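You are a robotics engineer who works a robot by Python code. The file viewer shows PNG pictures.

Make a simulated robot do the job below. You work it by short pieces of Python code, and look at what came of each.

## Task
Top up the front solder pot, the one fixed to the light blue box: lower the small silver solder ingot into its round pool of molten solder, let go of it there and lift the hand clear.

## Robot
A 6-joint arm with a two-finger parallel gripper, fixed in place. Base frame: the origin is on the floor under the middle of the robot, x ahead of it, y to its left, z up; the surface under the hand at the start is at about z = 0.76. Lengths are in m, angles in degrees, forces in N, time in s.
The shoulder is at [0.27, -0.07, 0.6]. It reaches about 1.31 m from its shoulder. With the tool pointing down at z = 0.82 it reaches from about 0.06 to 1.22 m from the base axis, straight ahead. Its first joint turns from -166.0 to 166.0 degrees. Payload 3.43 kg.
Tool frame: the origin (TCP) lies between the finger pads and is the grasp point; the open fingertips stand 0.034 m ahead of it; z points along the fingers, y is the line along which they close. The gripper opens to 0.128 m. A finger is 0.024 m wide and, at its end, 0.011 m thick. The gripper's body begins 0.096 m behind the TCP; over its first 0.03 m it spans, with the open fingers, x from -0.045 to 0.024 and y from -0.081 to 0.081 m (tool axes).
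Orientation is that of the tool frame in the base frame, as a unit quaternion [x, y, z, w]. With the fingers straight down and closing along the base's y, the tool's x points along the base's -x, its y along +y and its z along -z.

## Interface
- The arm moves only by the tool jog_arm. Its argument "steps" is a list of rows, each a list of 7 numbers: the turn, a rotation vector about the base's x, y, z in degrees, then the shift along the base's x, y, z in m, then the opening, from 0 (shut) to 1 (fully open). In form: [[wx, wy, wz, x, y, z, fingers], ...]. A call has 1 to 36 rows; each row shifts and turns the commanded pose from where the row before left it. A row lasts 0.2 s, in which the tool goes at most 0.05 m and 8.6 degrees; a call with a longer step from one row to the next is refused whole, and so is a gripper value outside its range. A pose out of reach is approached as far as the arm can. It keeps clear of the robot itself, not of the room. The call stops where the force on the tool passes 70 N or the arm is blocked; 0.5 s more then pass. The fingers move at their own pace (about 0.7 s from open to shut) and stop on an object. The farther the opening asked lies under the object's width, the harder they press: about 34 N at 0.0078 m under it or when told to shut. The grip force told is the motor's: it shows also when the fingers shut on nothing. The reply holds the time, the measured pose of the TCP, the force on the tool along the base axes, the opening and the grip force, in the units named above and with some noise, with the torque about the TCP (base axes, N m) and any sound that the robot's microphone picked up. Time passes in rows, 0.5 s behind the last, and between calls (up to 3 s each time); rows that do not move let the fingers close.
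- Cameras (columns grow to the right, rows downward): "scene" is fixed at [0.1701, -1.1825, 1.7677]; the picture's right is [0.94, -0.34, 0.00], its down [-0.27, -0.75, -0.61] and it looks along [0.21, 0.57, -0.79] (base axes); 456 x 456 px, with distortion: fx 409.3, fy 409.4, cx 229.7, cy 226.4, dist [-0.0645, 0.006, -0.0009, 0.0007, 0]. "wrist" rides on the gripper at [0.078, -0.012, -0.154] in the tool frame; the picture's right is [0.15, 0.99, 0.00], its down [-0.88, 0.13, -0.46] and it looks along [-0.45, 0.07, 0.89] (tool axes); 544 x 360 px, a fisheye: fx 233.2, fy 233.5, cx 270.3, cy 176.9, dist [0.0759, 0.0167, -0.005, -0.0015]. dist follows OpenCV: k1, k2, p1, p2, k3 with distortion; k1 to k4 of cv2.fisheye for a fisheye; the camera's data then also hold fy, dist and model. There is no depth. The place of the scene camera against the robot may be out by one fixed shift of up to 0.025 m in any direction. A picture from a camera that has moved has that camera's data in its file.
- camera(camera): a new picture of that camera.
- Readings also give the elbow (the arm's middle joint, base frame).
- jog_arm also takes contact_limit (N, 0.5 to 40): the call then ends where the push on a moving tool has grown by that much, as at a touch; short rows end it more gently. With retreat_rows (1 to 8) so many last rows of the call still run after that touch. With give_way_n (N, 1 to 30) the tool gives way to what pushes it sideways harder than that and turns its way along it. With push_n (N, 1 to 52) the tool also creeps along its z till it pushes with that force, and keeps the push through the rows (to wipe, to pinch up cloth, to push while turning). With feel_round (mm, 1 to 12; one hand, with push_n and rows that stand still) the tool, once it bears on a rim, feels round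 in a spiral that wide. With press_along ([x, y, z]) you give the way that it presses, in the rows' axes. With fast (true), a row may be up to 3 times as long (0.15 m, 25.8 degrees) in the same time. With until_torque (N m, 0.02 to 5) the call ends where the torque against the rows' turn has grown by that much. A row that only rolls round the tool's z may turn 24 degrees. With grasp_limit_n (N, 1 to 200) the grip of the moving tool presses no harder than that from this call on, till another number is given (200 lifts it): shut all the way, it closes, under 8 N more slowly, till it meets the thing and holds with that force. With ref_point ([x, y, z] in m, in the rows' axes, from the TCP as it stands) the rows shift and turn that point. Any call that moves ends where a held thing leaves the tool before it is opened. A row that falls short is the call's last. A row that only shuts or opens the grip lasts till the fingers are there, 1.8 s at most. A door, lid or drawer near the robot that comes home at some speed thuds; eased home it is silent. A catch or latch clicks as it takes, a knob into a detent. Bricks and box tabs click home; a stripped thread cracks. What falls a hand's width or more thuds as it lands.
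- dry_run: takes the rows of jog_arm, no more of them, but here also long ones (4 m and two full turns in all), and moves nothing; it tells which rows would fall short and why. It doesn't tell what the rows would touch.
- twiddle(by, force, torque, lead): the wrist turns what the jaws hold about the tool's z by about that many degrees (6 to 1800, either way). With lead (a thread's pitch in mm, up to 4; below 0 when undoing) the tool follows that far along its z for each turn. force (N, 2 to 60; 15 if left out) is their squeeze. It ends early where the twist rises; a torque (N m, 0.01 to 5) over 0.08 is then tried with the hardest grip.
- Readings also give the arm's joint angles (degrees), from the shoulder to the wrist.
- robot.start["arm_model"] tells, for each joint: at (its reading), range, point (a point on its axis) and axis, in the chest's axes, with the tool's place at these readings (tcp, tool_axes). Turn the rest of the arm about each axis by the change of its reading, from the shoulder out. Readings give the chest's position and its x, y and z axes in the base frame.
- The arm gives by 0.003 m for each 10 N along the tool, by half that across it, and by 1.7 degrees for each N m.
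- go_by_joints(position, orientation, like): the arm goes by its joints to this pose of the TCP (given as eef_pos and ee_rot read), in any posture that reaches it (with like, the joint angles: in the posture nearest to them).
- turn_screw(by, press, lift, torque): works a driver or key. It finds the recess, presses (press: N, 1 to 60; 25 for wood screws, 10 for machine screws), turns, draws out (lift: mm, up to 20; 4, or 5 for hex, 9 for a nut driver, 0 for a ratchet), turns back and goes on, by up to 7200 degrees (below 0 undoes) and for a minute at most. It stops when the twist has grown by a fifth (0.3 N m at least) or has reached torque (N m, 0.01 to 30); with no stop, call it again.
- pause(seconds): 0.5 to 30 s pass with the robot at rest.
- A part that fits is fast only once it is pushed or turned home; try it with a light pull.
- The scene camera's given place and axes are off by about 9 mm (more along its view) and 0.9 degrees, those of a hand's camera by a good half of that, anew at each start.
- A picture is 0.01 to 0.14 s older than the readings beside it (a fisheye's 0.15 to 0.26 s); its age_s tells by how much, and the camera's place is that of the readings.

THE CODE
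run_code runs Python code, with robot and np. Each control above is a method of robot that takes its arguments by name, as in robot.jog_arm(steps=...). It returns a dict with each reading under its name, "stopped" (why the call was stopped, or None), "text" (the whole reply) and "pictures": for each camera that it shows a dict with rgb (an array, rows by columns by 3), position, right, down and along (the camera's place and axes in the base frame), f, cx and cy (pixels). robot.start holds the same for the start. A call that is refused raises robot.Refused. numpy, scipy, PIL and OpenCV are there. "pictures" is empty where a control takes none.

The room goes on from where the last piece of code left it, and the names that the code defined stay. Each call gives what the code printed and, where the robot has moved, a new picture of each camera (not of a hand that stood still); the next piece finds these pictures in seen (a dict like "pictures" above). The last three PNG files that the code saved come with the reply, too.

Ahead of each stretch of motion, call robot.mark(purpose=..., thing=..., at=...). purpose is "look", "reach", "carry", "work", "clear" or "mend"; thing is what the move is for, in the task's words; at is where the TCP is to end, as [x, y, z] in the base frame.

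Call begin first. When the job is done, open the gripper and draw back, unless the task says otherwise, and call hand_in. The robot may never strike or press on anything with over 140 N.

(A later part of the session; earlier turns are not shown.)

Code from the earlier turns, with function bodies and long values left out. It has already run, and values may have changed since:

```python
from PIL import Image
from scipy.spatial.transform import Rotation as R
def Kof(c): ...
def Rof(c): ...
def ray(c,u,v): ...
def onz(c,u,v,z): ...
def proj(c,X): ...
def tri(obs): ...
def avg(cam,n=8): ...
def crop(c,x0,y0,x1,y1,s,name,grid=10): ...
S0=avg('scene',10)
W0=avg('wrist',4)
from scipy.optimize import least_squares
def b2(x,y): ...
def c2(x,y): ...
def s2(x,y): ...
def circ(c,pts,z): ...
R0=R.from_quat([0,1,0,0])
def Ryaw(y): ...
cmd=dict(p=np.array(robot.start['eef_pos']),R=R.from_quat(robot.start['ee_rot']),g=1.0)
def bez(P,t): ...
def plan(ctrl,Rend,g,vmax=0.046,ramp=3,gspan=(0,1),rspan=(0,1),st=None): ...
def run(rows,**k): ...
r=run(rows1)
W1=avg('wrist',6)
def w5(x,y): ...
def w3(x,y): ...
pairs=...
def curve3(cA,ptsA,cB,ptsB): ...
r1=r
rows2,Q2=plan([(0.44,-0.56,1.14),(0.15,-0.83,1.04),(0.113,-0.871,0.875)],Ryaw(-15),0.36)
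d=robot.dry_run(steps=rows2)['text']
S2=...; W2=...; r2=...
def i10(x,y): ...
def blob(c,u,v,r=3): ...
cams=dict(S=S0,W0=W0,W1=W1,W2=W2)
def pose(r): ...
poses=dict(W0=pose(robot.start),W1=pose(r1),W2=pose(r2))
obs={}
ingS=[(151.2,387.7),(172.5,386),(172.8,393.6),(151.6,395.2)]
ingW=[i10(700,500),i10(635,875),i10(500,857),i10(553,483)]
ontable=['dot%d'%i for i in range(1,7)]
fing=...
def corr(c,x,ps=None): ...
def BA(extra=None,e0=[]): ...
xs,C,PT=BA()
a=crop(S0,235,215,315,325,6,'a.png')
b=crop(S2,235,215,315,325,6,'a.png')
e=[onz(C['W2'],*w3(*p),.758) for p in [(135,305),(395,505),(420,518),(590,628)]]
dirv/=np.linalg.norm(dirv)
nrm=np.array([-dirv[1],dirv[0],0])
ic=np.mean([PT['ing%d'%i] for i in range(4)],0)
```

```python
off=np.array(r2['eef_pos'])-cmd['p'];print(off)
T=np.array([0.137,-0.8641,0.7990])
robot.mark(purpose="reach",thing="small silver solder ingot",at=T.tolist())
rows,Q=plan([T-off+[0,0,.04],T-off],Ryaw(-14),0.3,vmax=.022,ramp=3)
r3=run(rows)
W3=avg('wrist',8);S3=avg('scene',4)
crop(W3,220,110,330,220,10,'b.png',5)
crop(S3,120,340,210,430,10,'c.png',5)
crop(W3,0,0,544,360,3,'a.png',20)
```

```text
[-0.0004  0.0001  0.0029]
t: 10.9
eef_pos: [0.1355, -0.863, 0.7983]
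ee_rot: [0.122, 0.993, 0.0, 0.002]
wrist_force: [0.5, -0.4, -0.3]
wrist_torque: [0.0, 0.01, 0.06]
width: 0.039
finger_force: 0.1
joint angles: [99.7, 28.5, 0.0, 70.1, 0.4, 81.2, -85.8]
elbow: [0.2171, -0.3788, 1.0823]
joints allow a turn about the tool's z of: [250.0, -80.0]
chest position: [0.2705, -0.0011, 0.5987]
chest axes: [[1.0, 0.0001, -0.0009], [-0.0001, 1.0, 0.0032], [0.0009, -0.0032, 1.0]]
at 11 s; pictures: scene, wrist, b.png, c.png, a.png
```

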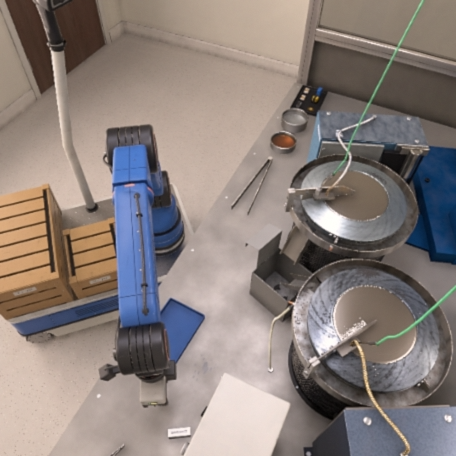

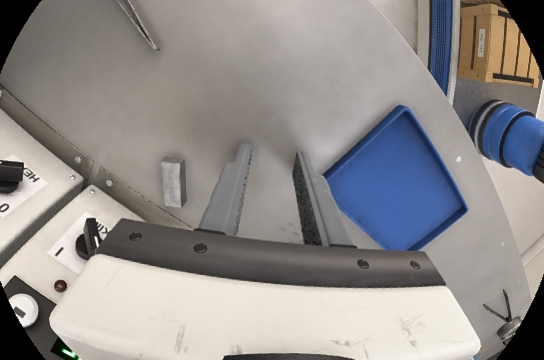

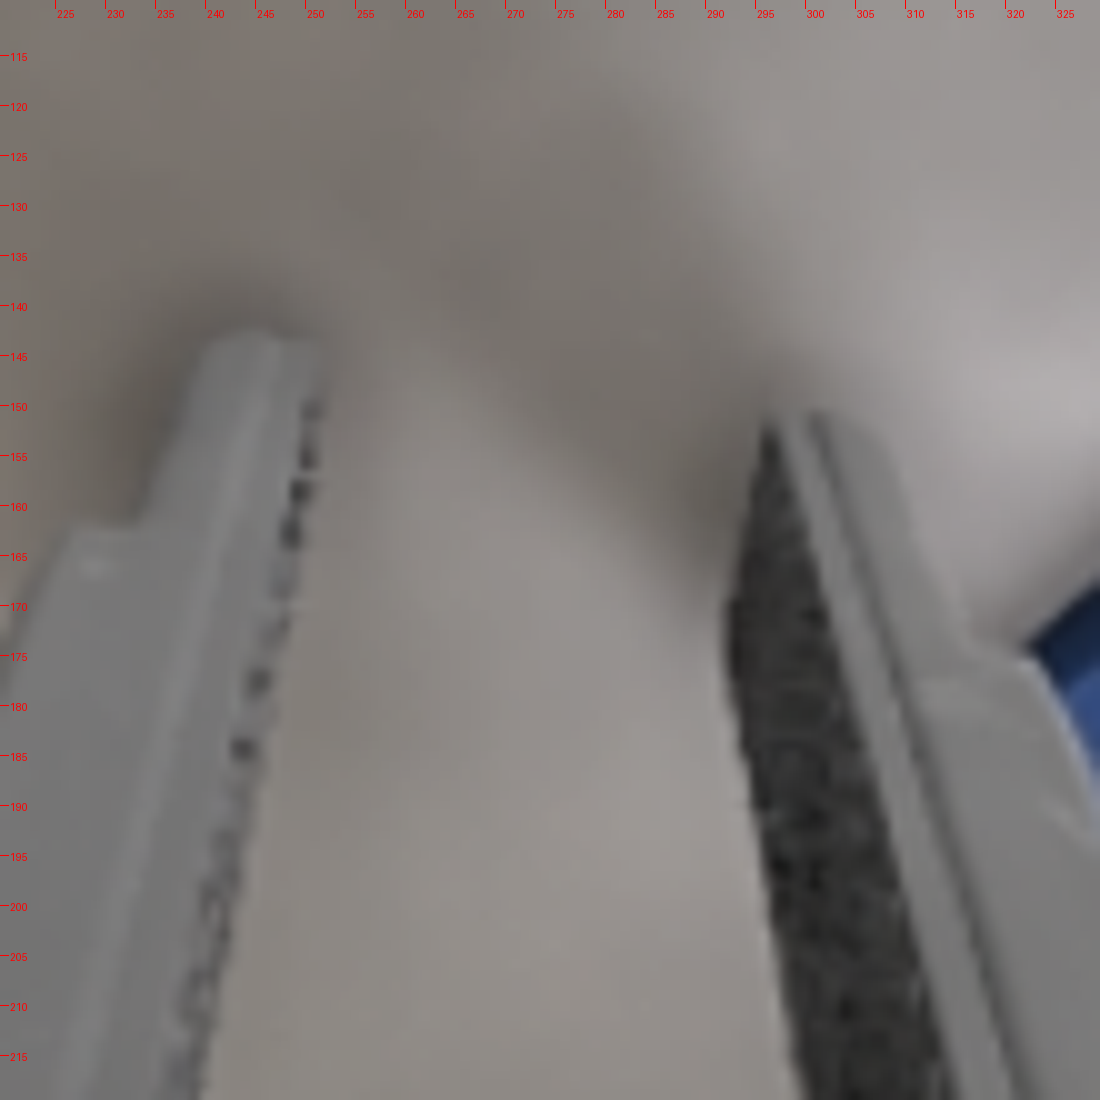

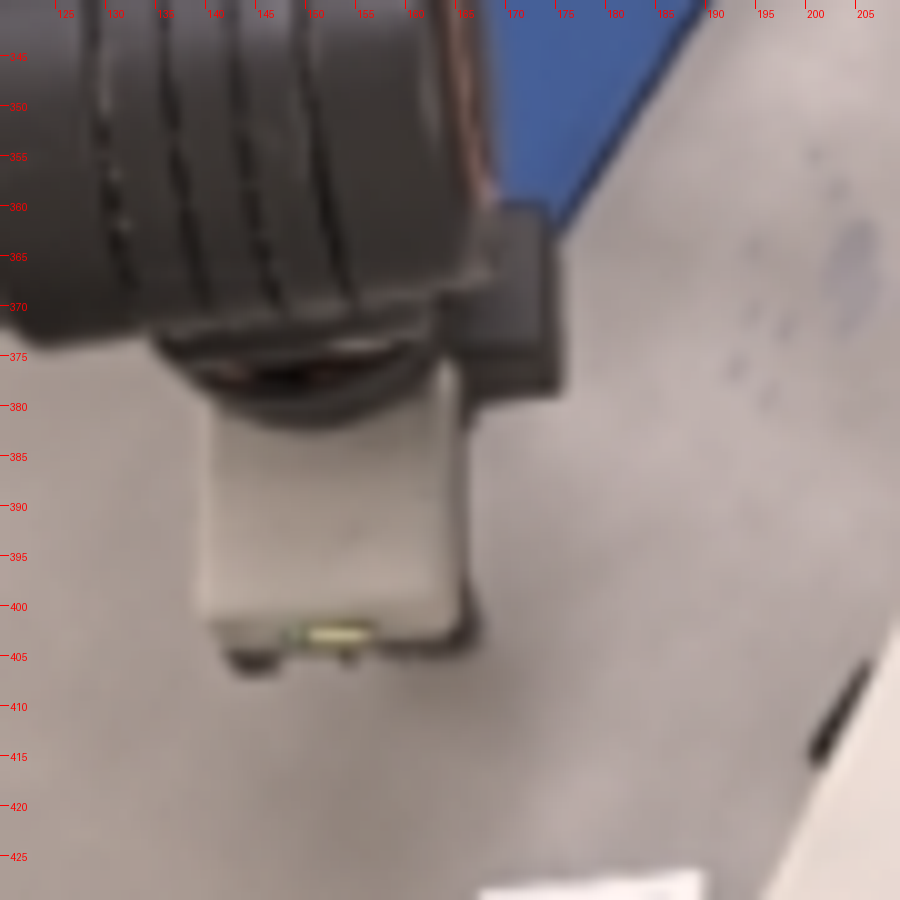

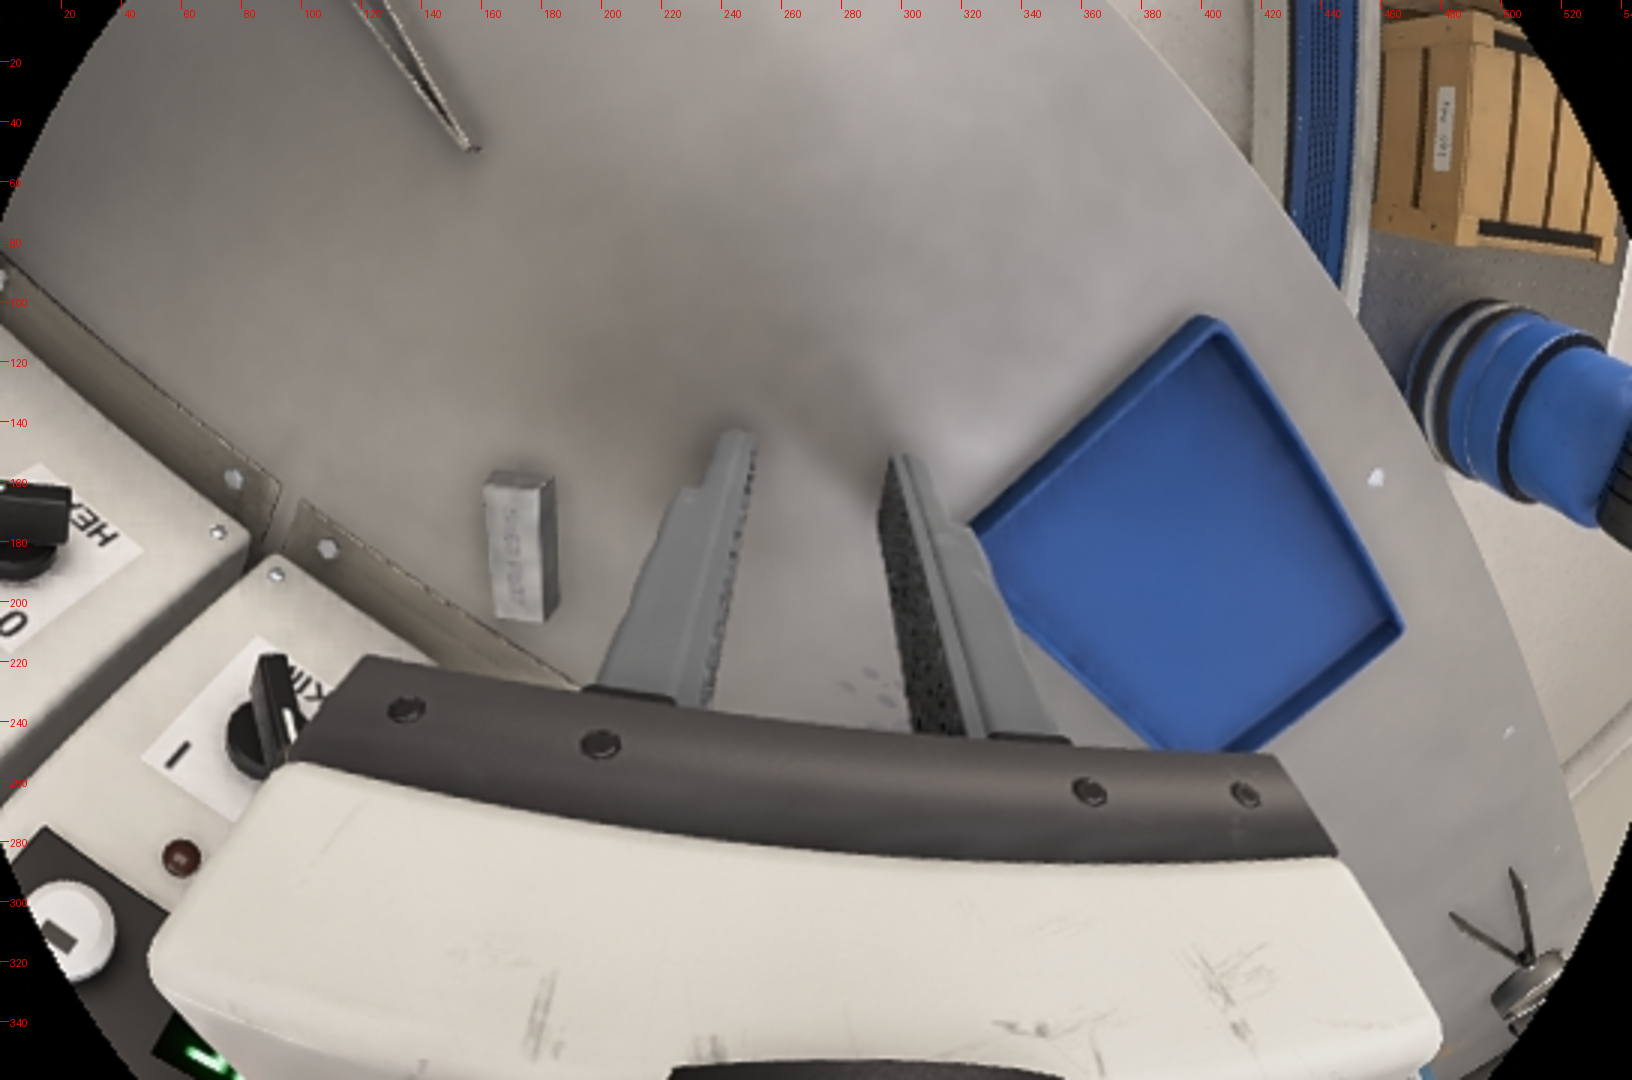

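```python
cams['W3']=W3;poses['W3']=pose(r3)
W3b=avg('wrist',6);S3b=avg('scene',8)
print('change',np.abs(W3b['rgb'][150:215,150:195].astype(float)-W3['rgb'][150:215,150:195]).mean())
crop(W3,145,145,205,220,14,'a.png',5)
crop(S3b,150,385,230,456,14,'b.png',5)
crop(W3,0,130,150,360,6,'c.png',10)
```

```text
change 2.232820512820513
at 11 s; pictures: a.png, b.png, c.png
```

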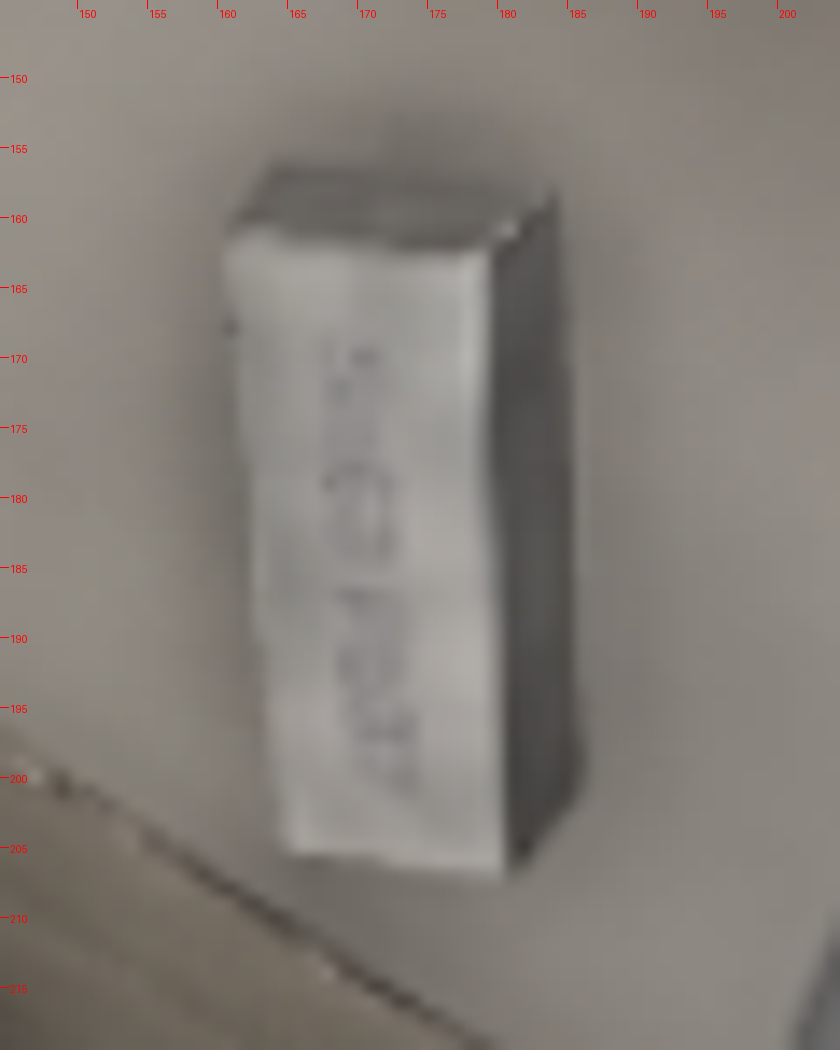

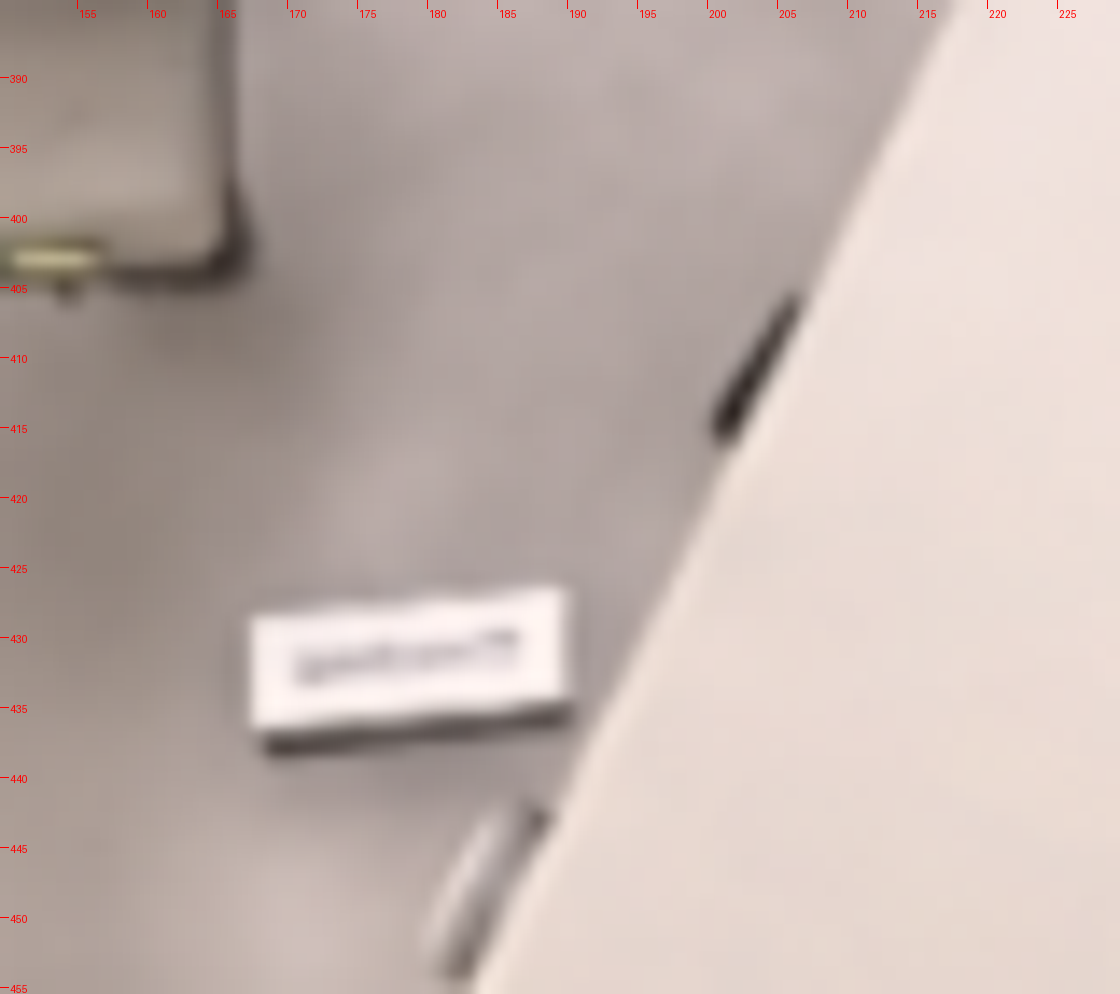

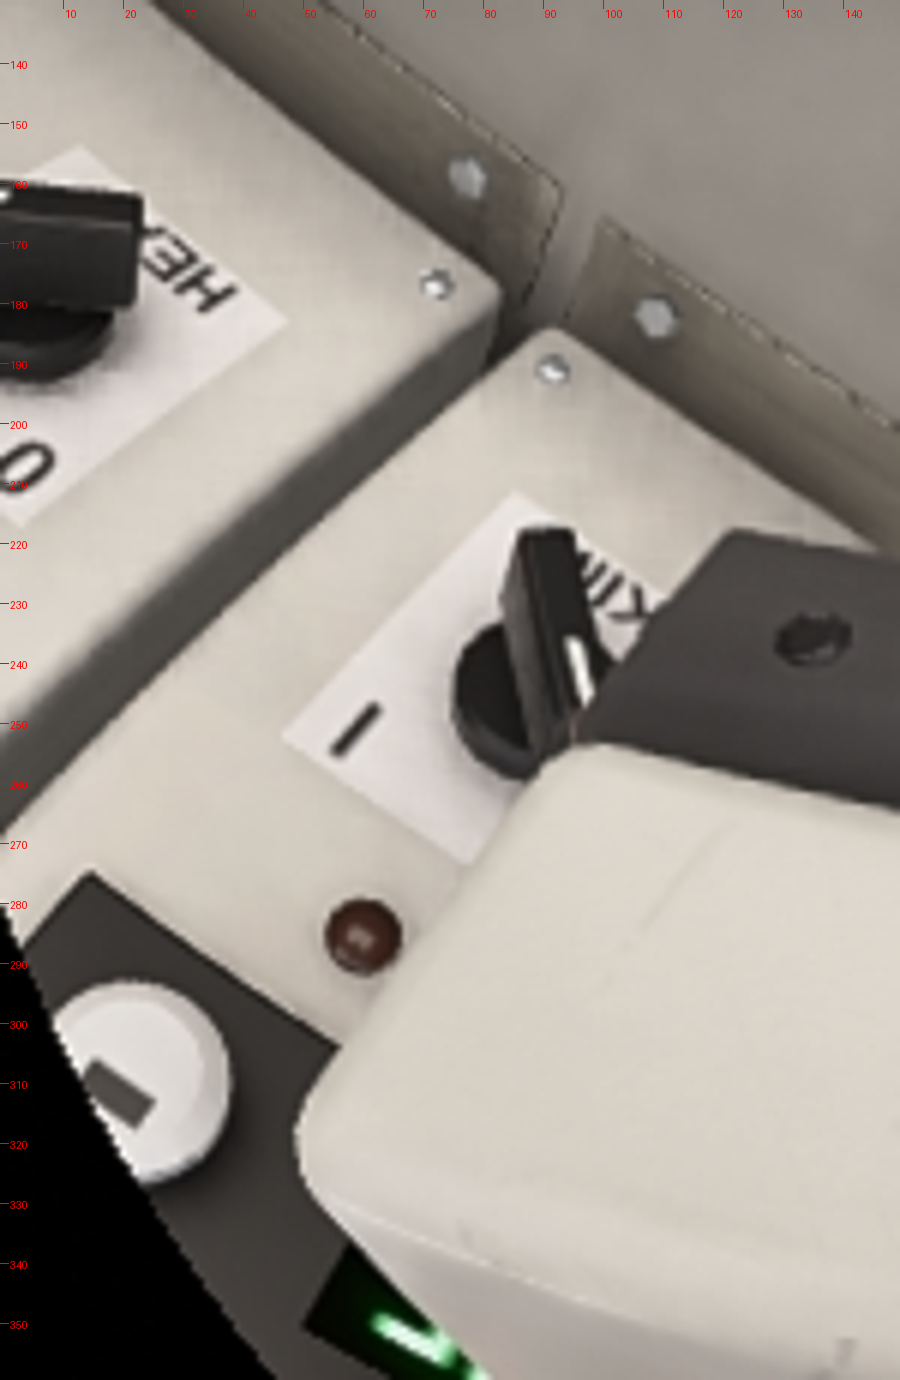

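```python
def a14(x,y): return (145+x/14-.5,145+y/14-.5)
def b14(x,y): return (150+x/14-.5,385+y/14-.5)
def c6(x,y): return (x/6-.5,130+y/6-.5)
obs['dot5']['W3']=blob(W3,*w3(1376,478),5);obs['dot6']['W3']=blob(W3,*w3(1509,731))
obs['tw3']['W3']=w3(478,151);obs['tw1']['W3']=w3(1511,868);obs['tw2']['W3']=w3(1450,913)
for i,(s,w) in enumerate(zip([(250,617),(563,586),(567,700),(254,730)],[(490,250),(505,876),(285,853),(224,238)])): obs['n%d'%i]={'S':b14(*s),'W3':a14(*w)}
obs['bolt1']={'W2':w3(382,459),'W3':c6(467,178)};obs['bolt2']={'W2':w3(460,513),'W3':c6(656,318)}
obs['scr1']={'W2':w3(372,501),'W3':c6(436,284)};obs['scr2']={'W2':w3(420,534),'W3':c6(553,370)}
obs['lab1']={'W2':w3(319,514),'W3':c6(289,320)};obs['lab2']={'W2':w3(414,579),'W3':c6(516,491)};obs['lab3']={'W2':w3(232,585),'W3':c6(22,527)}
obs['sw']={'W2':w3(440,584),'W3':c6(545,529)}
obs['blk']={'W2':w3(280,705),'W3':c6(90,871)}
xs,C,PT=BA()
N=np.array([PT['n%d'%i] for i in range(4)]);ic=N.mean(0);ax=(N[1]-N[0]+N[2]-N[3])/2;print(ic,np.degrees(np.arctan2(ax[1],ax[0])))
f0=PT['scr2']
for k in ['scr1','scr2','lab1','lab2','lab3','sw','blk','n0','n1','n2','n3']: print(k,'along',round((PT[k]-f0)@dirv,4),'out',round((PT[k]-f0)@nrm,4),'z',round(PT[k][2],4))
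def onface(c,uv,d=0):
    r_=ray(c,*uv);X=c['position']+r_*(((f0-c['position'])@nrm+d)/(r_@nrm));return np.array([(X-f0)@dirv,d,X[2]])
for d in(0,.01,.02,.03):
    print(d,'knob',onface(C['W3'],c6(125,1080),d),'S knob',onface(C['S'],b14(452,875),d),'S blk',onface(C['S'],b14(745,360),d),'top',onface(C['S'],w3(675,1120),d))
print('ingot',(ic-f0)@dirv,(ic-f0)@nrm)
print('bottom',[onz(C['W3'],*a14(*p),xs[12]) for p in[(275,160),(556,186),(586,785)]])
```

```text
x [ 0.0128  0.0156 -0.016  -0.0017 -0.0123  0.0104  0.0038 -0.0034 -0.0062
 -0.0036  0.0029 -0.0023  0.7584] 
sd [0.0038 0.0041 0.004  0.0048 0.0039 0.0014 0.0012 0.001  0.0024 0.0026
 0.0026 0.0015 0.0024] rms 0.59227032121283
greenend [ 0.6033 -0.6619  1.1362] [[0.3, -0.1], [0.0, -0.2]]
bladetip [ 0.7041 -0.6362  1.0237] [[0.2, -0.1], [0.0, -0.2]]
post [ 0.5456 -0.6003  1.0435] [[-0.0, 0.0], [-0.0, 0.0]]
copper [ 0.583  -0.7496  0.989 ] [[-0.5, 0.1], [-0.1, 0.4]]
dot1 [ 0.4791 -0.331   0.7588] [[0.0, -0.3], [-0.1, -0.1]]
dot2 [ 0.6416 -0.1674  0.7588] [[-0.1, -0.1], [-0.1, 0.0]]
dot3 [ 0.8041 -0.0045  0.7588] [[-0.0, -0.1], [-0.0, -0.0]]
tw1 [ 0.4789 -0.3833  0.7602] [[-0.6, 0.3], [-0.4, 1.1], [0.8, -0.2], [-0.0, 0.0]]
tw2 [ 0.5178 -0.4248  0.7607] [[-0.5, 0.7], [0.2, 0.2], [0.2, -0.2], [-0.1, 0.6]]
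plug [ 0.3944 -0.8947  0.7582] [[-0.7, 0.0], [-0.1, 0.7]]
boxc [ 0.7506 -0.3391  1.0359] [[-0.4, 0.3], [-0.0, 0.3]]
boxscrew [ 0.7731 -0.3601  1.0386] [[-0.2, 0.2], [0.0, 0.2]]
dot4 [-0.009  -0.8225  0.7589] [[0.4, 0.0], [0.0, -0.1]]
dot5 [ 0.1529 -0.6588  0.7589] [[-0.0, -0.0], [0.4, -0.6], [-0.4, 0.3]]
dot6 [ 0.3162 -0.4947  0.7589] [[-0.2, -0.1], [0.3, -0.2], [-0.7, 0.2]]
tw3 [ 0.0283 -0.9462  0.7605] [[0.8, -0.0], [0.7, -0.6], [-0.4, 0.1]]
g1 [ 0.9481 -0.004   0.7625] [[0.5, 0.7], [0.1, -0.2], [0.3, 0.4]]
g2 [0.9485 0.0717 0.7655] [[0.2, 0.7], [0.1, -0.1], [0.3, 0.4]]
g3 [0.986  0.1122 0.7662] [[0.2, 0.3], [0.2, -0.1], [-0.1, 0.3]]
g4 [0.9845 0.0346 0.777 ] [[0.1, 0.5], [0.2, -0.2], [-0.1, 0.6]]
ing0 [ 0.1136 -0.8497  0.7749] [[-0.1, 0.2], [0.1, 0.0]]
ing1 [ 0.1617 -0.8617  0.7741] [[-0.0, 0.2], [0.1, 0.0]]
ing2 [ 0.1578 -0.8784  0.773 ] [[-0.0, 0.1], [0.1, 0.0]]
ing3 [ 0.1102 -0.8665  0.7735] [[-0.1, 0.3], [0.1, 0.1]]
n0 [ 0.1269 -0.9464  0.7684] [[0.2, -0.2], [-0.1, -0.1]]
n1 [ 0.1746 -0.9587  0.7694] [[-0.1, 0.1], [0.0, 0.0]]
n2 [ 0.1708 -0.975   0.7702] [[0.1, -0.1], [-0.1, -0.0]]
n3 [ 0.123  -0.9636  0.771 ] [[0.1, -0.1], [-0.0, -0.0]]
bolt1 [ 0.1135 -1.0772  0.7562] [[-0.1, -0.3], [0.0, 0.2]]
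bolt2 [ 0.1458 -1.0447  0.7564] [[-0.1, -0.3], [0.1, 0.2]]
scr1 [ 0.1278 -1.0795  0.7712] [[-0.1, -0.5], [0.1, 0.4]]
scr2 [ 0.1477 -1.0606  0.7704] [[-0.2, -0.5], [0.1, 0.4]]
lab1 [ 0.1209 -1.09    0.7961] [[-0.2, -0.8], [0.1, 0.5]]
lab2 [ 0.1563 -1.0525  0.7973] [[-0.3, -1.0], [0.2, 0.6]]
lab3 [ 0.1216 -1.0901  0.8559] [[-0.2, -0.6], [0.1, 0.4]]
sw [ 0.1497 -1.0255  0.8178] [[-0.2, -0.5], [0.2, 0.4]]
blk [ 0.1501 -1.055   0.8899] [[-0.4, -1.2], [0.3, 0.6]]
W2 [ 0.5674 -0.7907]
W2 [-1.3139 -0.9049]
W0 [0.917  0.0414]
W0 [-0.9192 -0.2515]
S [ 0.2328 -0.8634]
S [-0.1941 -1.6785]
S [ 0.8203 -0.493 ]
S [ 0.7021 -0.7083]
[ 0.1488 -0.9609  0.7697] -13.921218592926905
scr1 along -0.0274 out 0.0005 z 0.7712
scr2 along 0.0 out 0.0 z 0.7704
lab1 along -0.0398 out -0.002 z 0.7961
lab2 along 0.0118 out -0.0003 z 0.7973
lab3 along -0.0394 out -0.0026 z 0.8559
sw along 0.0262 out 0.0235 z 0.8178
blk along 0.0056 out 0.0022 z 0.8899
n0 along 0.0656 out 0.0957 z 0.7684
n1 along 0.0909 out 0.0534 z 0.7694
n2 along 0.0767 out 0.0445 z 0.7702
n3 along 0.0508 out 0.0863 z 0.771
0 knob [0.0244 0.     0.9078] S knob [0.015 0.    1.089] S blk [0.0787 0.     1.0665] top [0.1573 0.     1.0326]
0.01 knob [0.0268 0.01   0.9101] S knob [0.0214 0.01   1.0229] S blk [0.0915 0.01   0.9982] top [0.1779 0.01   0.9609]
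0.02 knob [0.0293 0.02   0.9124] S knob [0.0279 0.02   0.9569] S blk [0.1043 0.02   0.9299] top [0.1986 0.02   0.8892]
0.03 knob [0.0317 0.03   0.9147] S knob [0.0344 0.03   0.8908] S blk [0.1171 0.03   0.8616] top [0.2192 0.03   0.8175]
ingot 0.07101464208270832 0.06997200849849168
bottom [array([ 0.1226, -0.9652,  0.7584]), array([ 0.1268, -0.9451,  0.7584]), array([ 0.1741, -0.9557,  0.7584])]
at 11 s; pictures: none, as the robot has not moved
```

```python
def Rt(yaw,tilt): return R.from_euler('z',yaw,degrees=True)*R.from_euler('y',-tilt,degrees=True)*R0
def boxpts(x,y,z,d=.008):
    g=[np.linspace(a,b,max(2,int((b-a)/d)+2)) for a,b in(x,y,z)];M=np.stack(np.meshgrid(*g,indexing='ij'),-1)
    m=np.ones(M.shape[:3],bool);m[1:-1,1:-1,1:-1]=False;return M[m]
def hand(w):
    h=w/2
    return dict(fing=np.r_[boxpts((-.012,.012),(h,h+.011),(.01,.034)),boxpts((-.012,.012),(-h-.011,-h),(.01,.034)),boxpts((-.012,.012),(h,h+.018),(-.096,.01)),boxpts((-.012,.012),(-h-.018,-h),(-.096,.01))],
      body=np.r_[boxpts((-.045,.024),(-.081,.081),(-.126,-.096)),boxpts((-.032,.032),(-.072,.072),(-.16,-.126)),boxpts((-.052,-.03),(-.025,.025),(-.16,-.126))],
      cam=boxpts((.055,.105),(-.035,.012),(-.19,-.14)),wrist=np.r_[boxpts((-.04,.04),(-.04,.04),(-.2,-.16)),boxpts((-.055,.055),(-.055,.055),(-.3,-.2))])
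def fpt(a,o,z): p=f0+a*dirv+o*nrm;p[2]=z;return p
ctl=dict(knob=(fpt(.031,.014,.913),.02),sw1=(fpt(.032,.012,.828),.024),sw2=(fpt(.122,.015,.828),.026))
def clr(p,Rr,w):
    o={}
    for k,H in hand(w).items():
        X=p+Rr.apply(H);o[k]=[round(float(((X-f0)@nrm).min()),3)]+[round(float(np.linalg.norm(X-c,axis=1).min()-r_),3) for c,r_ in ctl.values()]+[round(float(X[:,2].min()),4)]
    return o
axv=np.array([np.cos(np.radians(-14)),np.sin(np.radians(-14)),0])
def gpose(tilt,s0=-.007,h=.7605):
    Rr=Rt(-14,tilt);c=np.r_[ic[:2],h]+s0*axv;return c-Rr.apply([.012,0,.034]),Rr
for t in(20,25,30,35,40):
    p,Rr=gpose(t);print(t,p,clr(p,Rr,.039))
Tg,Rg=gpose(32)
off=np.array([-.0008,.0003,.0025])
Tp=Tg+np.array([0,0,.03])-.012*axv
rows,Q=plan([cmd['p']+[-.008,-.005,.04],Tp-off+[-.012,.015,.02],Tp-off],Rg,.32,vmax=.03,ramp=2,rspan=(0.05,.85))
Rr=cmd['R']
for w,q in zip(rows,Q[1:]):
    Rr=R.from_rotvec(w[:3],degrees=True)*Rr;print(q+off,clr(q+off,Rr,.041))
print(robot.dry_run(steps=rows+[[0,0,0,*(Tg-Tp).tolist(),.32]])['text'])
```

```text
20 [ 0.1417 -0.9591  0.7966] {'fing': [0.041, 0.045, 0.018, 0.049, 0.7605], 'body': [0.026, 0.007, 0.055, 0.077, 0.8786], 'cam': [0.143, 0.117, 0.137, 0.172, 0.8922], 'wrist': [0.062, 0.054, 0.121, 0.139, 0.9332]}
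25 [ 0.1387 -0.9584  0.7964] {'fing': [0.042, 0.056, 0.022, 0.052, 0.7605], 'body': [0.037, 0.019, 0.06, 0.086, 0.8732], 'cam': [0.154, 0.13, 0.144, 0.18, 0.8789], 'wrist': [0.08, 0.066, 0.126, 0.148, 0.9245]}
30 [ 0.1356 -0.9576  0.7959] {'fing': [0.042, 0.066, 0.025, 0.054, 0.7605], 'body': [0.047, 0.031, 0.066, 0.095, 0.8671], 'cam': [0.164, 0.143, 0.15, 0.188, 0.8647], 'wrist': [0.098, 0.078, 0.132, 0.157, 0.9145]}
35 [ 0.1327 -0.9569  0.7952] {'fing': [0.043, 0.075, 0.028, 0.055, 0.7605], 'body': [0.058, 0.043, 0.072, 0.104, 0.8601], 'cam': [0.173, 0.155, 0.157, 0.195, 0.8497], 'wrist': [0.114, 0.091, 0.138, 0.166, 0.9034]}
40 [ 0.1298 -0.9561  0.7943] {'fing': [0.044, 0.083, 0.03, 0.055, 0.7605], 'body': [0.068, 0.056, 0.079, 0.113, 0.8524], 'cam': [0.182, 0.167, 0.163, 0.202, 0.834], 'wrist': [0.128, 0.105, 0.144, 0.175, 0.8911]}
[ 0.1354 -0.865   0.8039] {'fing': [0.117, 0.106, 0.103, 0.078, 0.7699], 'body': [0.067, 0.054, 0.08, 0.071, 0.8999], 'cam': [0.176, 0.15, 0.181, 0.179, 0.9439], 'wrist': [0.072, 0.106, 0.155, 0.131, 0.9639]}
[ 0.1322 -0.8709  0.8153] {'fing': [0.115, 0.104, 0.098, 0.078, 0.7805], 'body': [0.072, 0.051, 0.089, 0.088, 0.9091], 'cam': [0.184, 0.156, 0.189, 0.192, 0.9463], 'wrist': [0.084, 0.111, 0.165, 0.149, 0.9715]}
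[ 0.1273 -0.8847  0.827 ] {'fing': [0.107, 0.097, 0.085, 0.075, 0.7913], 'body': [0.076, 0.048, 0.098, 0.108, 0.9164], 'cam': [0.191, 0.161, 0.194, 0.206, 0.9436], 'wrist': [0.098, 0.115, 0.174, 0.169, 0.976]}
[ 0.123  -0.9017  0.8338] {'fing': [0.095, 0.087, 0.069, 0.068, 0.7977], 'body': [0.077, 0.048, 0.105, 0.123, 0.9177], 'cam': [0.194, 0.164, 0.196, 0.215, 0.9345], 'wrist': [0.11, 0.117, 0.178, 0.185, 0.9736]}
[ 0.1198 -0.9201  0.8364] {'fing': [0.082, 0.078, 0.054, 0.062, 0.8005], 'body': [0.077, 0.052, 0.109, 0.133, 0.9137], 'cam': [0.194, 0.166, 0.194, 0.221, 0.9198], 'wrist': [0.119, 0.12, 0.18, 0.196, 0.9652]}
[ 0.1188 -0.9388  0.8346] {'fing': [0.067, 0.07, 0.037, 0.058, 0.7994], 'body': [0.075, 0.058, 0.111, 0.138, 0.9042], 'cam': [0.191, 0.167, 0.188, 0.222, 0.8996], 'wrist': [0.127, 0.121, 0.179, 0.201, 0.9505]}
[ 0.1208 -0.9508  0.8293] {'fing': [0.056, 0.065, 0.027, 0.052, 0.7941], 'body': [0.066, 0.053, 0.104, 0.131, 0.898], 'cam': [0.182, 0.16, 0.18, 0.216, 0.8924], 'wrist': [0.119, 0.113, 0.17, 0.195, 0.9438]}
[ 0.1228 -0.9544  0.8257] {'fing': [0.052, 0.064, 0.024, 0.05, 0.7905], 'body': [0.062, 0.049, 0.1, 0.127, 0.8944], 'cam': [0.178, 0.157, 0.175, 0.212, 0.8888], 'wrist': [0.115, 0.108, 0.165, 0.19, 0.9402]}
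every row is in reach
at 11 s; pictures: scene, wrist
```

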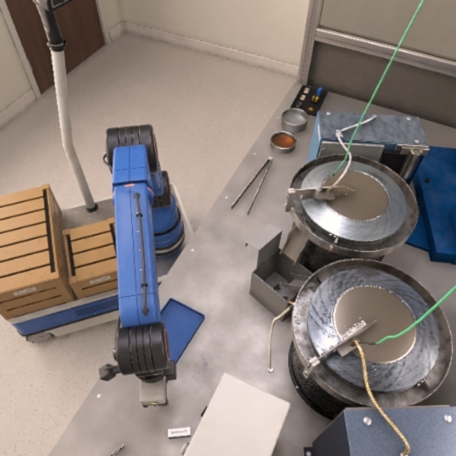

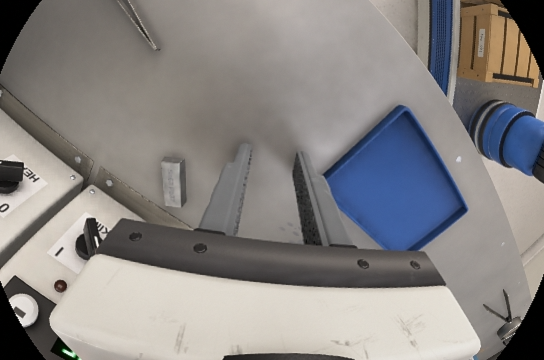

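```python
robot.mark(purpose="mend",thing="small silver solder ingot",at=Tg.tolist())
r4=run(rows)
W4=avg('wrist',8);S4=avg('scene',6)
cams['W4']=W4;poses['W4']=pose(r4)
crop(W4,220,110,330,220,10,'b.png',5)
crop(S4,120,380,210,456,12,'c.png',5)
crop(W4,0,0,544,360,3,'a.png',20)
print(proj(corr(W4,xs,poses['W4']),N))
```

```text
t: 13.1
eef_pos: [0.1237, -0.9535, 0.8258]
ee_rot: [0.115, 0.955, -0.034, 0.273]
wrist_force: [0.6, 0.2, 0.1]
wrist_torque: [0.01, 0.02, -0.02]
width: 0.039
finger_force: 0.0
joint angles: [108.0, 40.1, 0.0, 51.0, 31.9, 91.0, -94.3]
elbow: [0.1455, -0.4516, 1.011]
joints allow a turn about the tool's z of: [260.0, -70.0]
chest position: [0.2704, -0.0014, 0.5988]
chest axes: [[1.0, -0.0002, -0.0007], [0.0002, 1.0, 0.0035], [0.0007, -0.0035, 1.0]]
[[285.2019 127.0409]
 [276.5183 158.6691]
 [261.0593 157.3077]
 [265.8479 126.5295]]
at 13 s; pictures: scene, wrist, b.png, c.png, a.png
```

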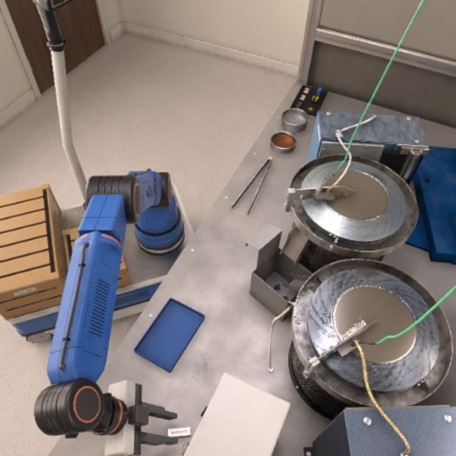

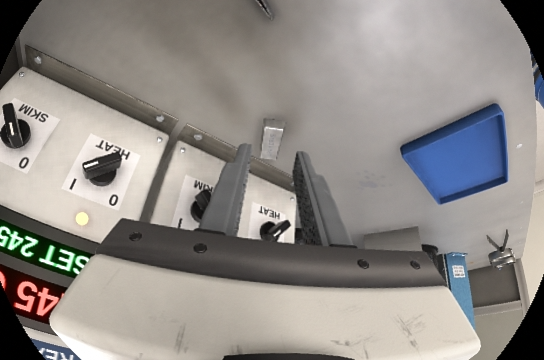

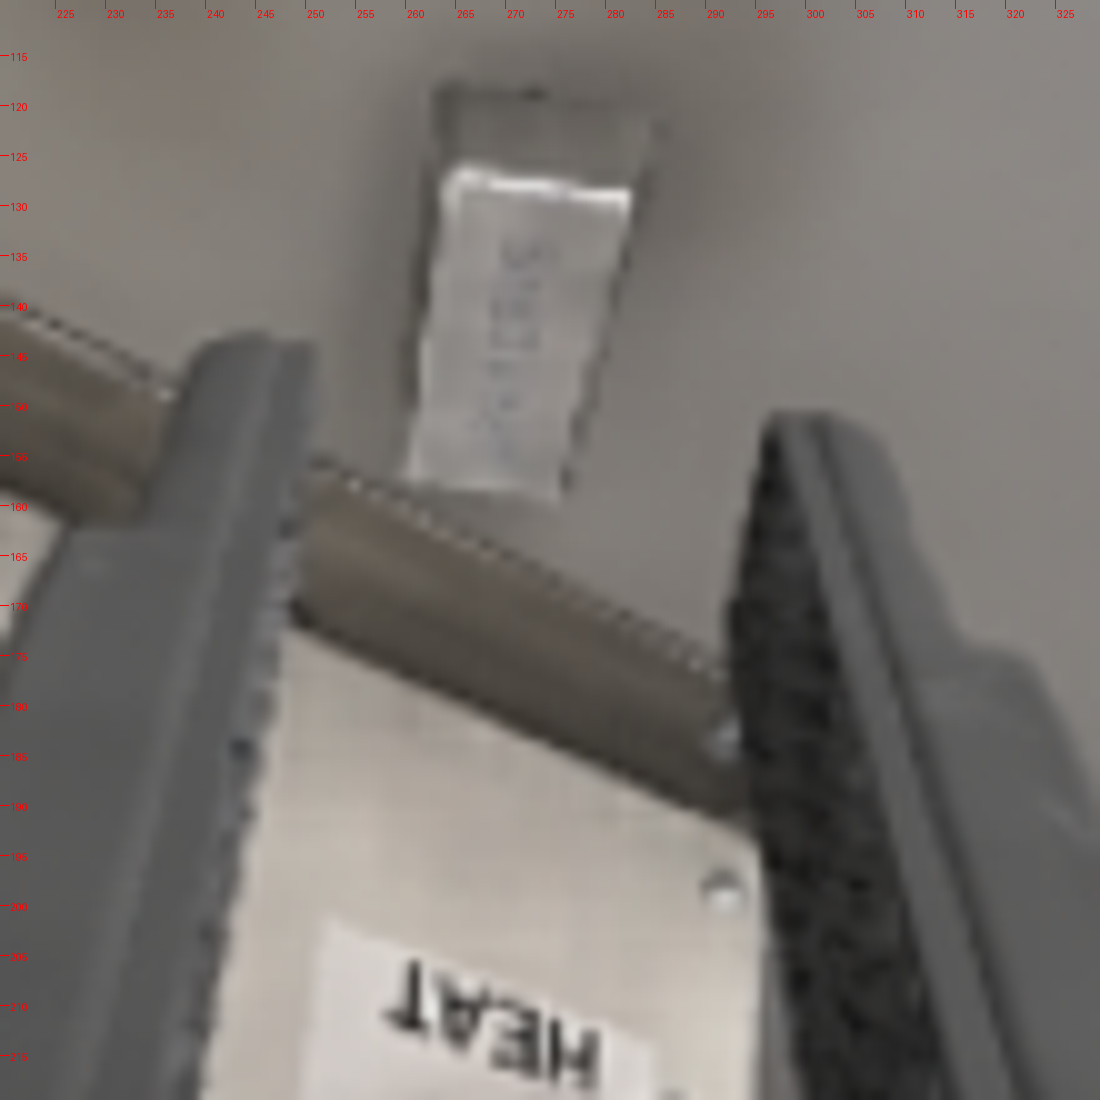

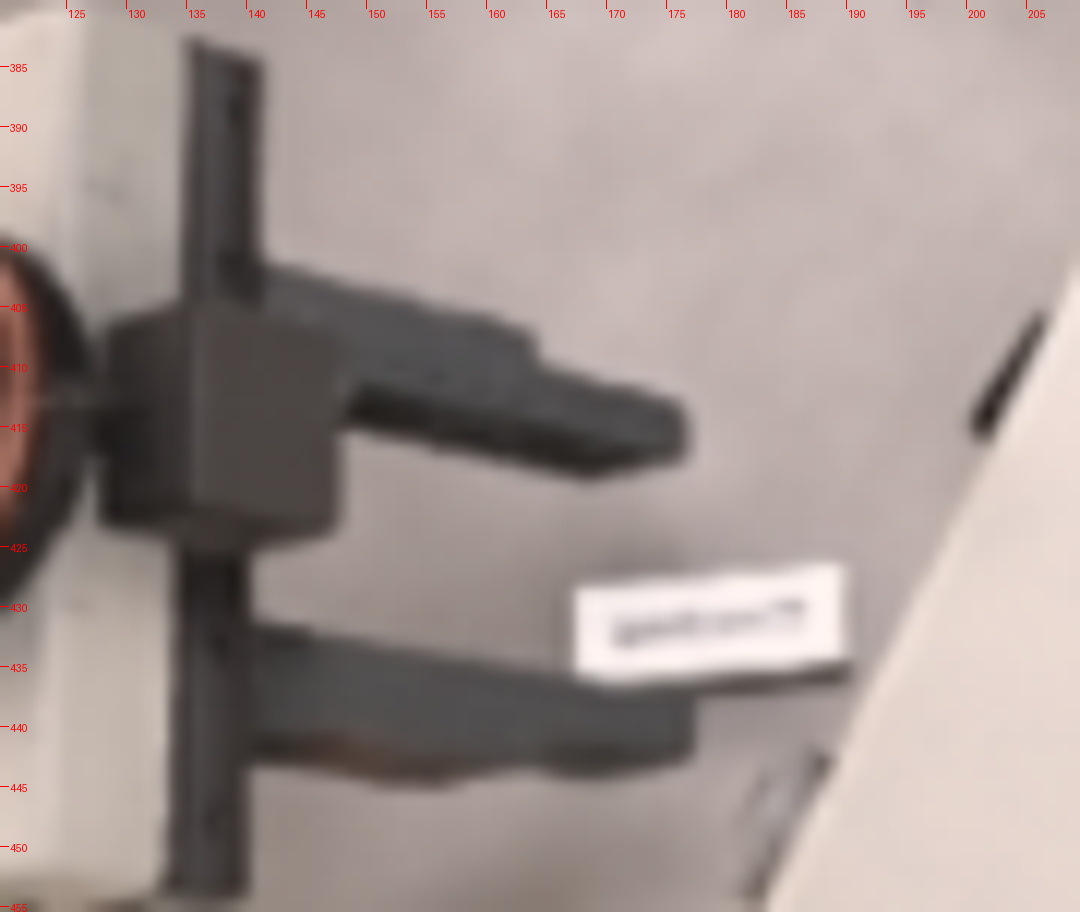

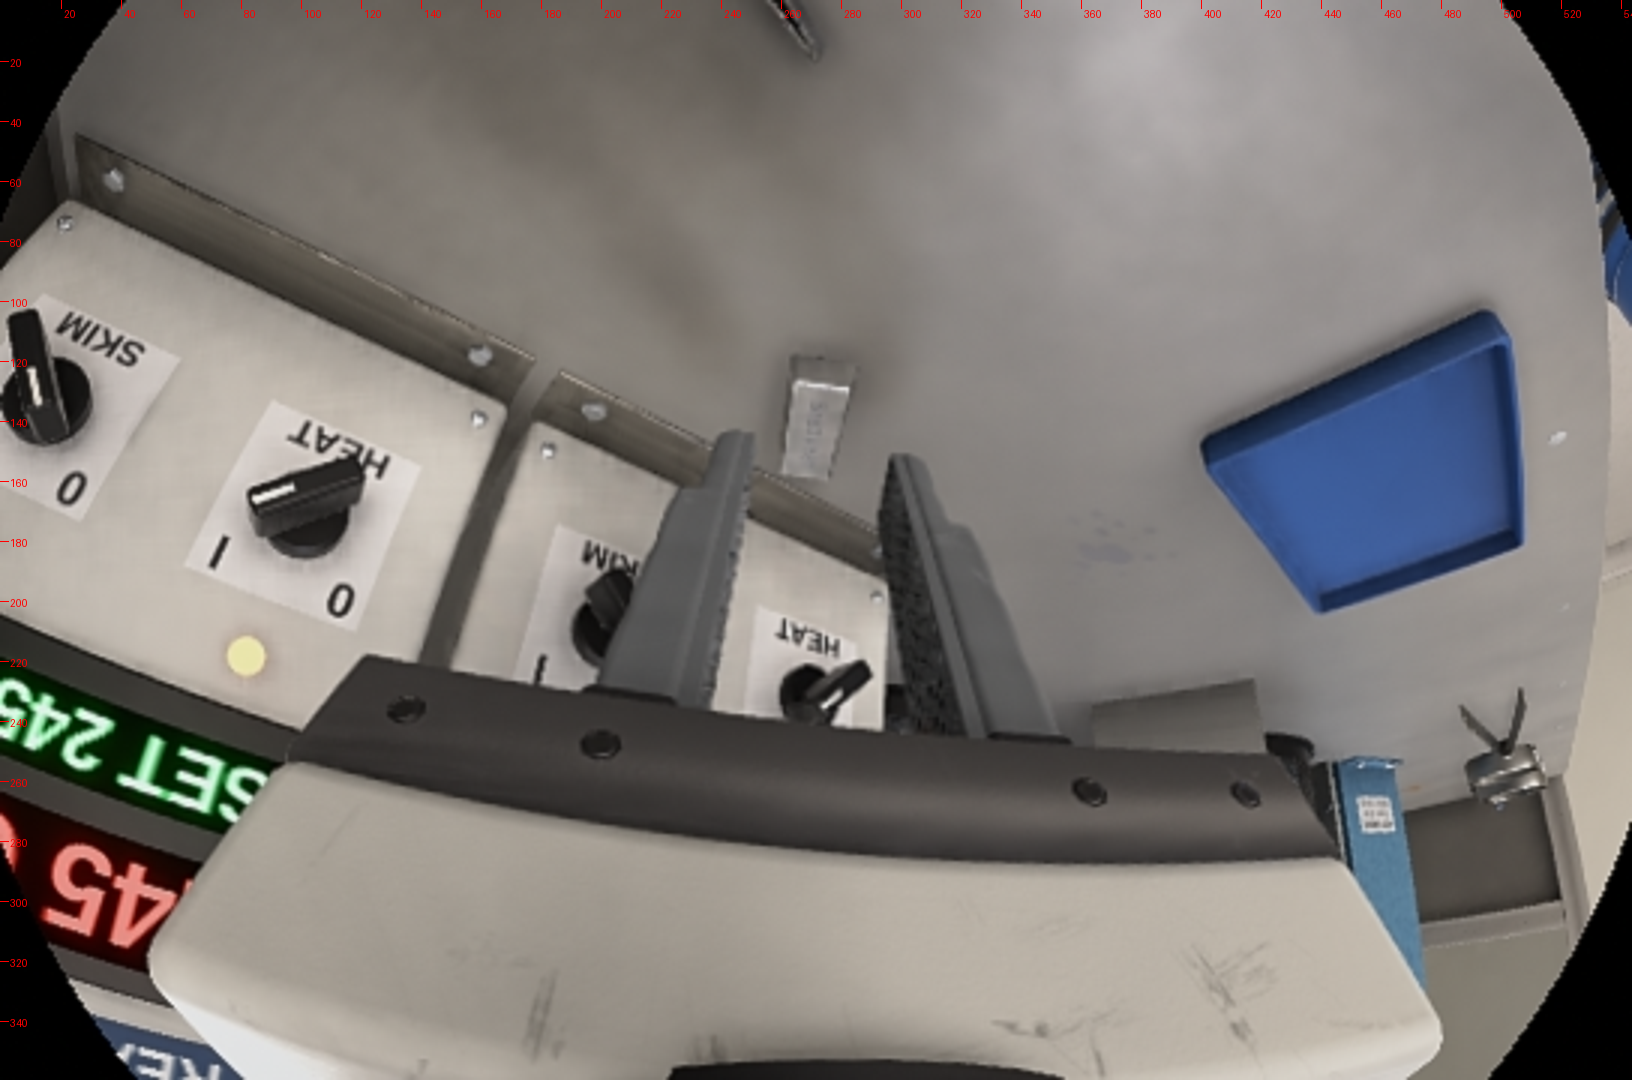

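```python
def j10(x,y): return (220+x/10-.5,110+y/10-.5)
def c12(x,y): return (120+x/12-.5,380+y/12-.5)
for i,w in enumerate([(632,196),(562,497),(405,478),(450,176)]): obs['n%d'%i]['W4']=j10(*w)
obs['nb0']={'W3':a14(556,186),'W4':j10(662,112)};obs['nb3']={'W3':a14(275,160),'W4':j10(436,84)}
for k,p in dict(bolt1=(480,354),bolt2=(594,411),scr1=(478,418),scr2=(548,450),lab1=(421,465),lab2=(558,525),lab3=(355,630),tw3=(817,58),tw1=(1521,688),tw2=(1461,705)).items(): obs[k]['W4']=w3(*p)
obs['dot5']['W4']=blob(W4,*w3(1558,437),4)
fing+= [('S','W4',[-.012,.0195,.034],c12(688,460),.7),('S','W4',[.012,.0195,.034],c12(585,481),.7),('S','W4',[-.012,-.0305,.032],c12(696,757),1.)]
ontable+=['nb0','nb3']
xs,C,PT=BA()
N=np.array([PT['n%d'%i] for i in range(4)]);ic=N.mean(0);ax=(N[1]-N[0]+N[2]-N[3])/2;print(ic,np.degrees(np.arctan2(ax[1],ax[0])))
print('in tool',(N-poses['W4'][0])@poses['W4'][1])
```

```text
x [ 0.0161  0.0161 -0.0114 -0.0042 -0.0102  0.0118  0.0035 -0.0032 -0.0094
  0.0002  0.0038 -0.0025  0.7593] 
sd [0.0038 0.0038 0.0035 0.0044 0.0037 0.0013 0.0008 0.0009 0.0008 0.0019
 0.0025 0.0014 0.001 ] rms 0.700795766973614
greenend [ 0.6038 -0.6632  1.1397] [[0.2, -0.1], [0.0, -0.1]]
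bladetip [ 0.7044 -0.6375  1.027 ] [[0.3, -0.2], [0.0, -0.2]]
post [ 0.5458 -0.6017  1.0467] [[-0.2, 0.0], [-0.0, 0.1]]
copper [ 0.5832 -0.7511  0.993 ] [[-0.6, 0.2], [-0.1, 0.4]]
dot1 [ 0.4788 -0.3326  0.7598] [[-0.1, -0.1], [-0.1, 0.0]]
dot2 [ 0.6415 -0.1687  0.7598] [[-0.1, -0.1], [-0.1, 0.0]]
dot3 [ 0.8036 -0.0062  0.7598] [[0.1, -0.1], [-0.0, -0.1]]
tw1 [ 0.4786 -0.3846  0.7605] [[-0.7, 0.6], [-0.2, 1.2], [0.6, -0.3], [-0.4, -0.1], [0.3, 0.6]]
tw2 [ 0.5172 -0.4259  0.761 ] [[-0.7, 1.0], [0.7, 0.1], [0.0, -0.4], [-0.3, 0.3], [-0.1, 1.1]]
plug [ 0.3945 -0.8967  0.7634] [[-0.8, 0.0], [-0.1, 0.9]]
boxc [ 0.7513 -0.3398  1.0375] [[-0.3, 0.3], [0.0, 0.2]]
boxscrew [ 0.7737 -0.3609  1.0405] [[-0.2, 0.1], [0.0, 0.1]]
dot4 [-0.0094 -0.8231  0.7598] [[0.1, -0.1], [-0.0, -0.1]]
dot5 [ 0.1533 -0.6584  0.7598] [[-0.2, -0.4], [0.6, -0.7], [-0.6, -0.0], [-0.2, 0.3]]
dot6 [ 0.3165 -0.4951  0.7599] [[-0.3, -0.2], [0.2, -0.2], [-0.9, 0.2]]
tw3 [ 0.0287 -0.9481  0.7642] [[0.6, 0.0], [-0.2, -0.1], [-1.8, 0.8], [1.2, -0.6]]
g1 [ 0.9486 -0.0047  0.7623] [[0.6, 0.7], [0.1, -0.2], [0.3, 0.4]]
g2 [0.949  0.0718 0.7647] [[0.3, 0.7], [0.0, -0.1], [0.5, 0.3]]
g3 [0.987  0.1131 0.7646] [[0.3, 0.3], [0.1, -0.1], [0.1, 0.2]]
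g4 [0.9854 0.0346 0.7759] [[0.3, 0.5], [0.2, -0.2], [-0.0, 0.5]]
ing0 [ 0.1142 -0.8504  0.7754] [[-0.0, 0.1], [0.0, 0.0]]
ing1 [ 0.1625 -0.8625  0.7751] [[-0.0, 0.1], [0.0, 0.0]]
ing2 [ 0.1586 -0.8793  0.774 ] [[-0.0, 0.1], [0.0, 0.0]]
ing3 [ 0.1108 -0.8674  0.7741] [[-0.1, 0.3], [0.1, 0.1]]
n0 [ 0.1277 -0.9483  0.7708] [[0.2, -0.1], [-0.9, 0.4], [0.8, -0.5]]
n1 [ 0.1757 -0.9602  0.7709] [[0.1, 0.1], [0.0, -0.1], [0.0, 0.1]]
n2 [ 0.1721 -0.9769  0.7711] [[0.3, 0.1], [-0.0, -0.4], [0.1, 0.3]]
n3 [ 0.1239 -0.9654  0.7721] [[0.2, 0.1], [-0.0, -0.1], [0.1, 0.1]]
bolt1 [ 0.1129 -1.0758  0.7616] [[0.5, -0.3], [0.2, 0.1], [-0.6, 0.2]]
bolt2 [ 0.145  -1.0436  0.7618] [[0.3, -0.4], [0.1, 0.2], [-0.3, 0.1]]
scr1 [ 0.1268 -1.0767  0.7784] [[0.4, -0.5], [-0.2, 0.6], [-0.1, -0.1]]
scr2 [ 0.1461 -1.0575  0.7781] [[0.4, -0.5], [-0.2, 0.6], [-0.1, -0.2]]
lab1 [ 0.1196 -1.0855  0.8038] [[0.8, -0.8], [-0.1, 0.7], [-0.4, -0.0]]
lab2 [ 0.1545 -1.0494  0.8044] [[0.4, -1.0], [-0.1, 0.9], [-0.2, -0.1]]
lab3 [ 0.1207 -1.0862  0.8618] [[0.9, -0.7], [-0.0, 0.7], [-0.5, 0.0]]
sw [ 0.1501 -1.0264  0.8209] [[-0.2, -0.4], [0.1, 0.3]]
blk [ 0.1507 -1.0557  0.8934] [[-0.4, -1.0], [0.3, 0.5]]
nb0 [ 0.1278 -0.9466  0.7599] [[-0.1, 0.3], [0.1, -0.3]]
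nb3 [ 0.1235 -0.9675  0.7598] [[-0.6, 0.3], [0.5, -0.3]]
W2 [ 1.5159 -2.0538]
W2 [-1.0568 -2.1673]
W0 [ 2.4717 -1.2178]
W0 [-1.1688 -1.49  ]
S [-0.2064 -0.3311]
S [-0.7065 -1.0799]
S [ 0.8103 -0.5989]
S [ 0.6221 -0.7325]
S [0.6607 0.0404]
S [0.5464 0.4386]
S [ 0.1205 -0.1433]
[ 0.1498 -0.9627  0.7712] -13.639020466780345
in tool [[ 0.0268  0.0061  0.0481]
 [-0.0152  0.006   0.0742]
 [-0.0157 -0.0111  0.0742]
 [ 0.0258 -0.0114  0.0471]]
at 13 s; pictures: none, as the robot has not moved
```

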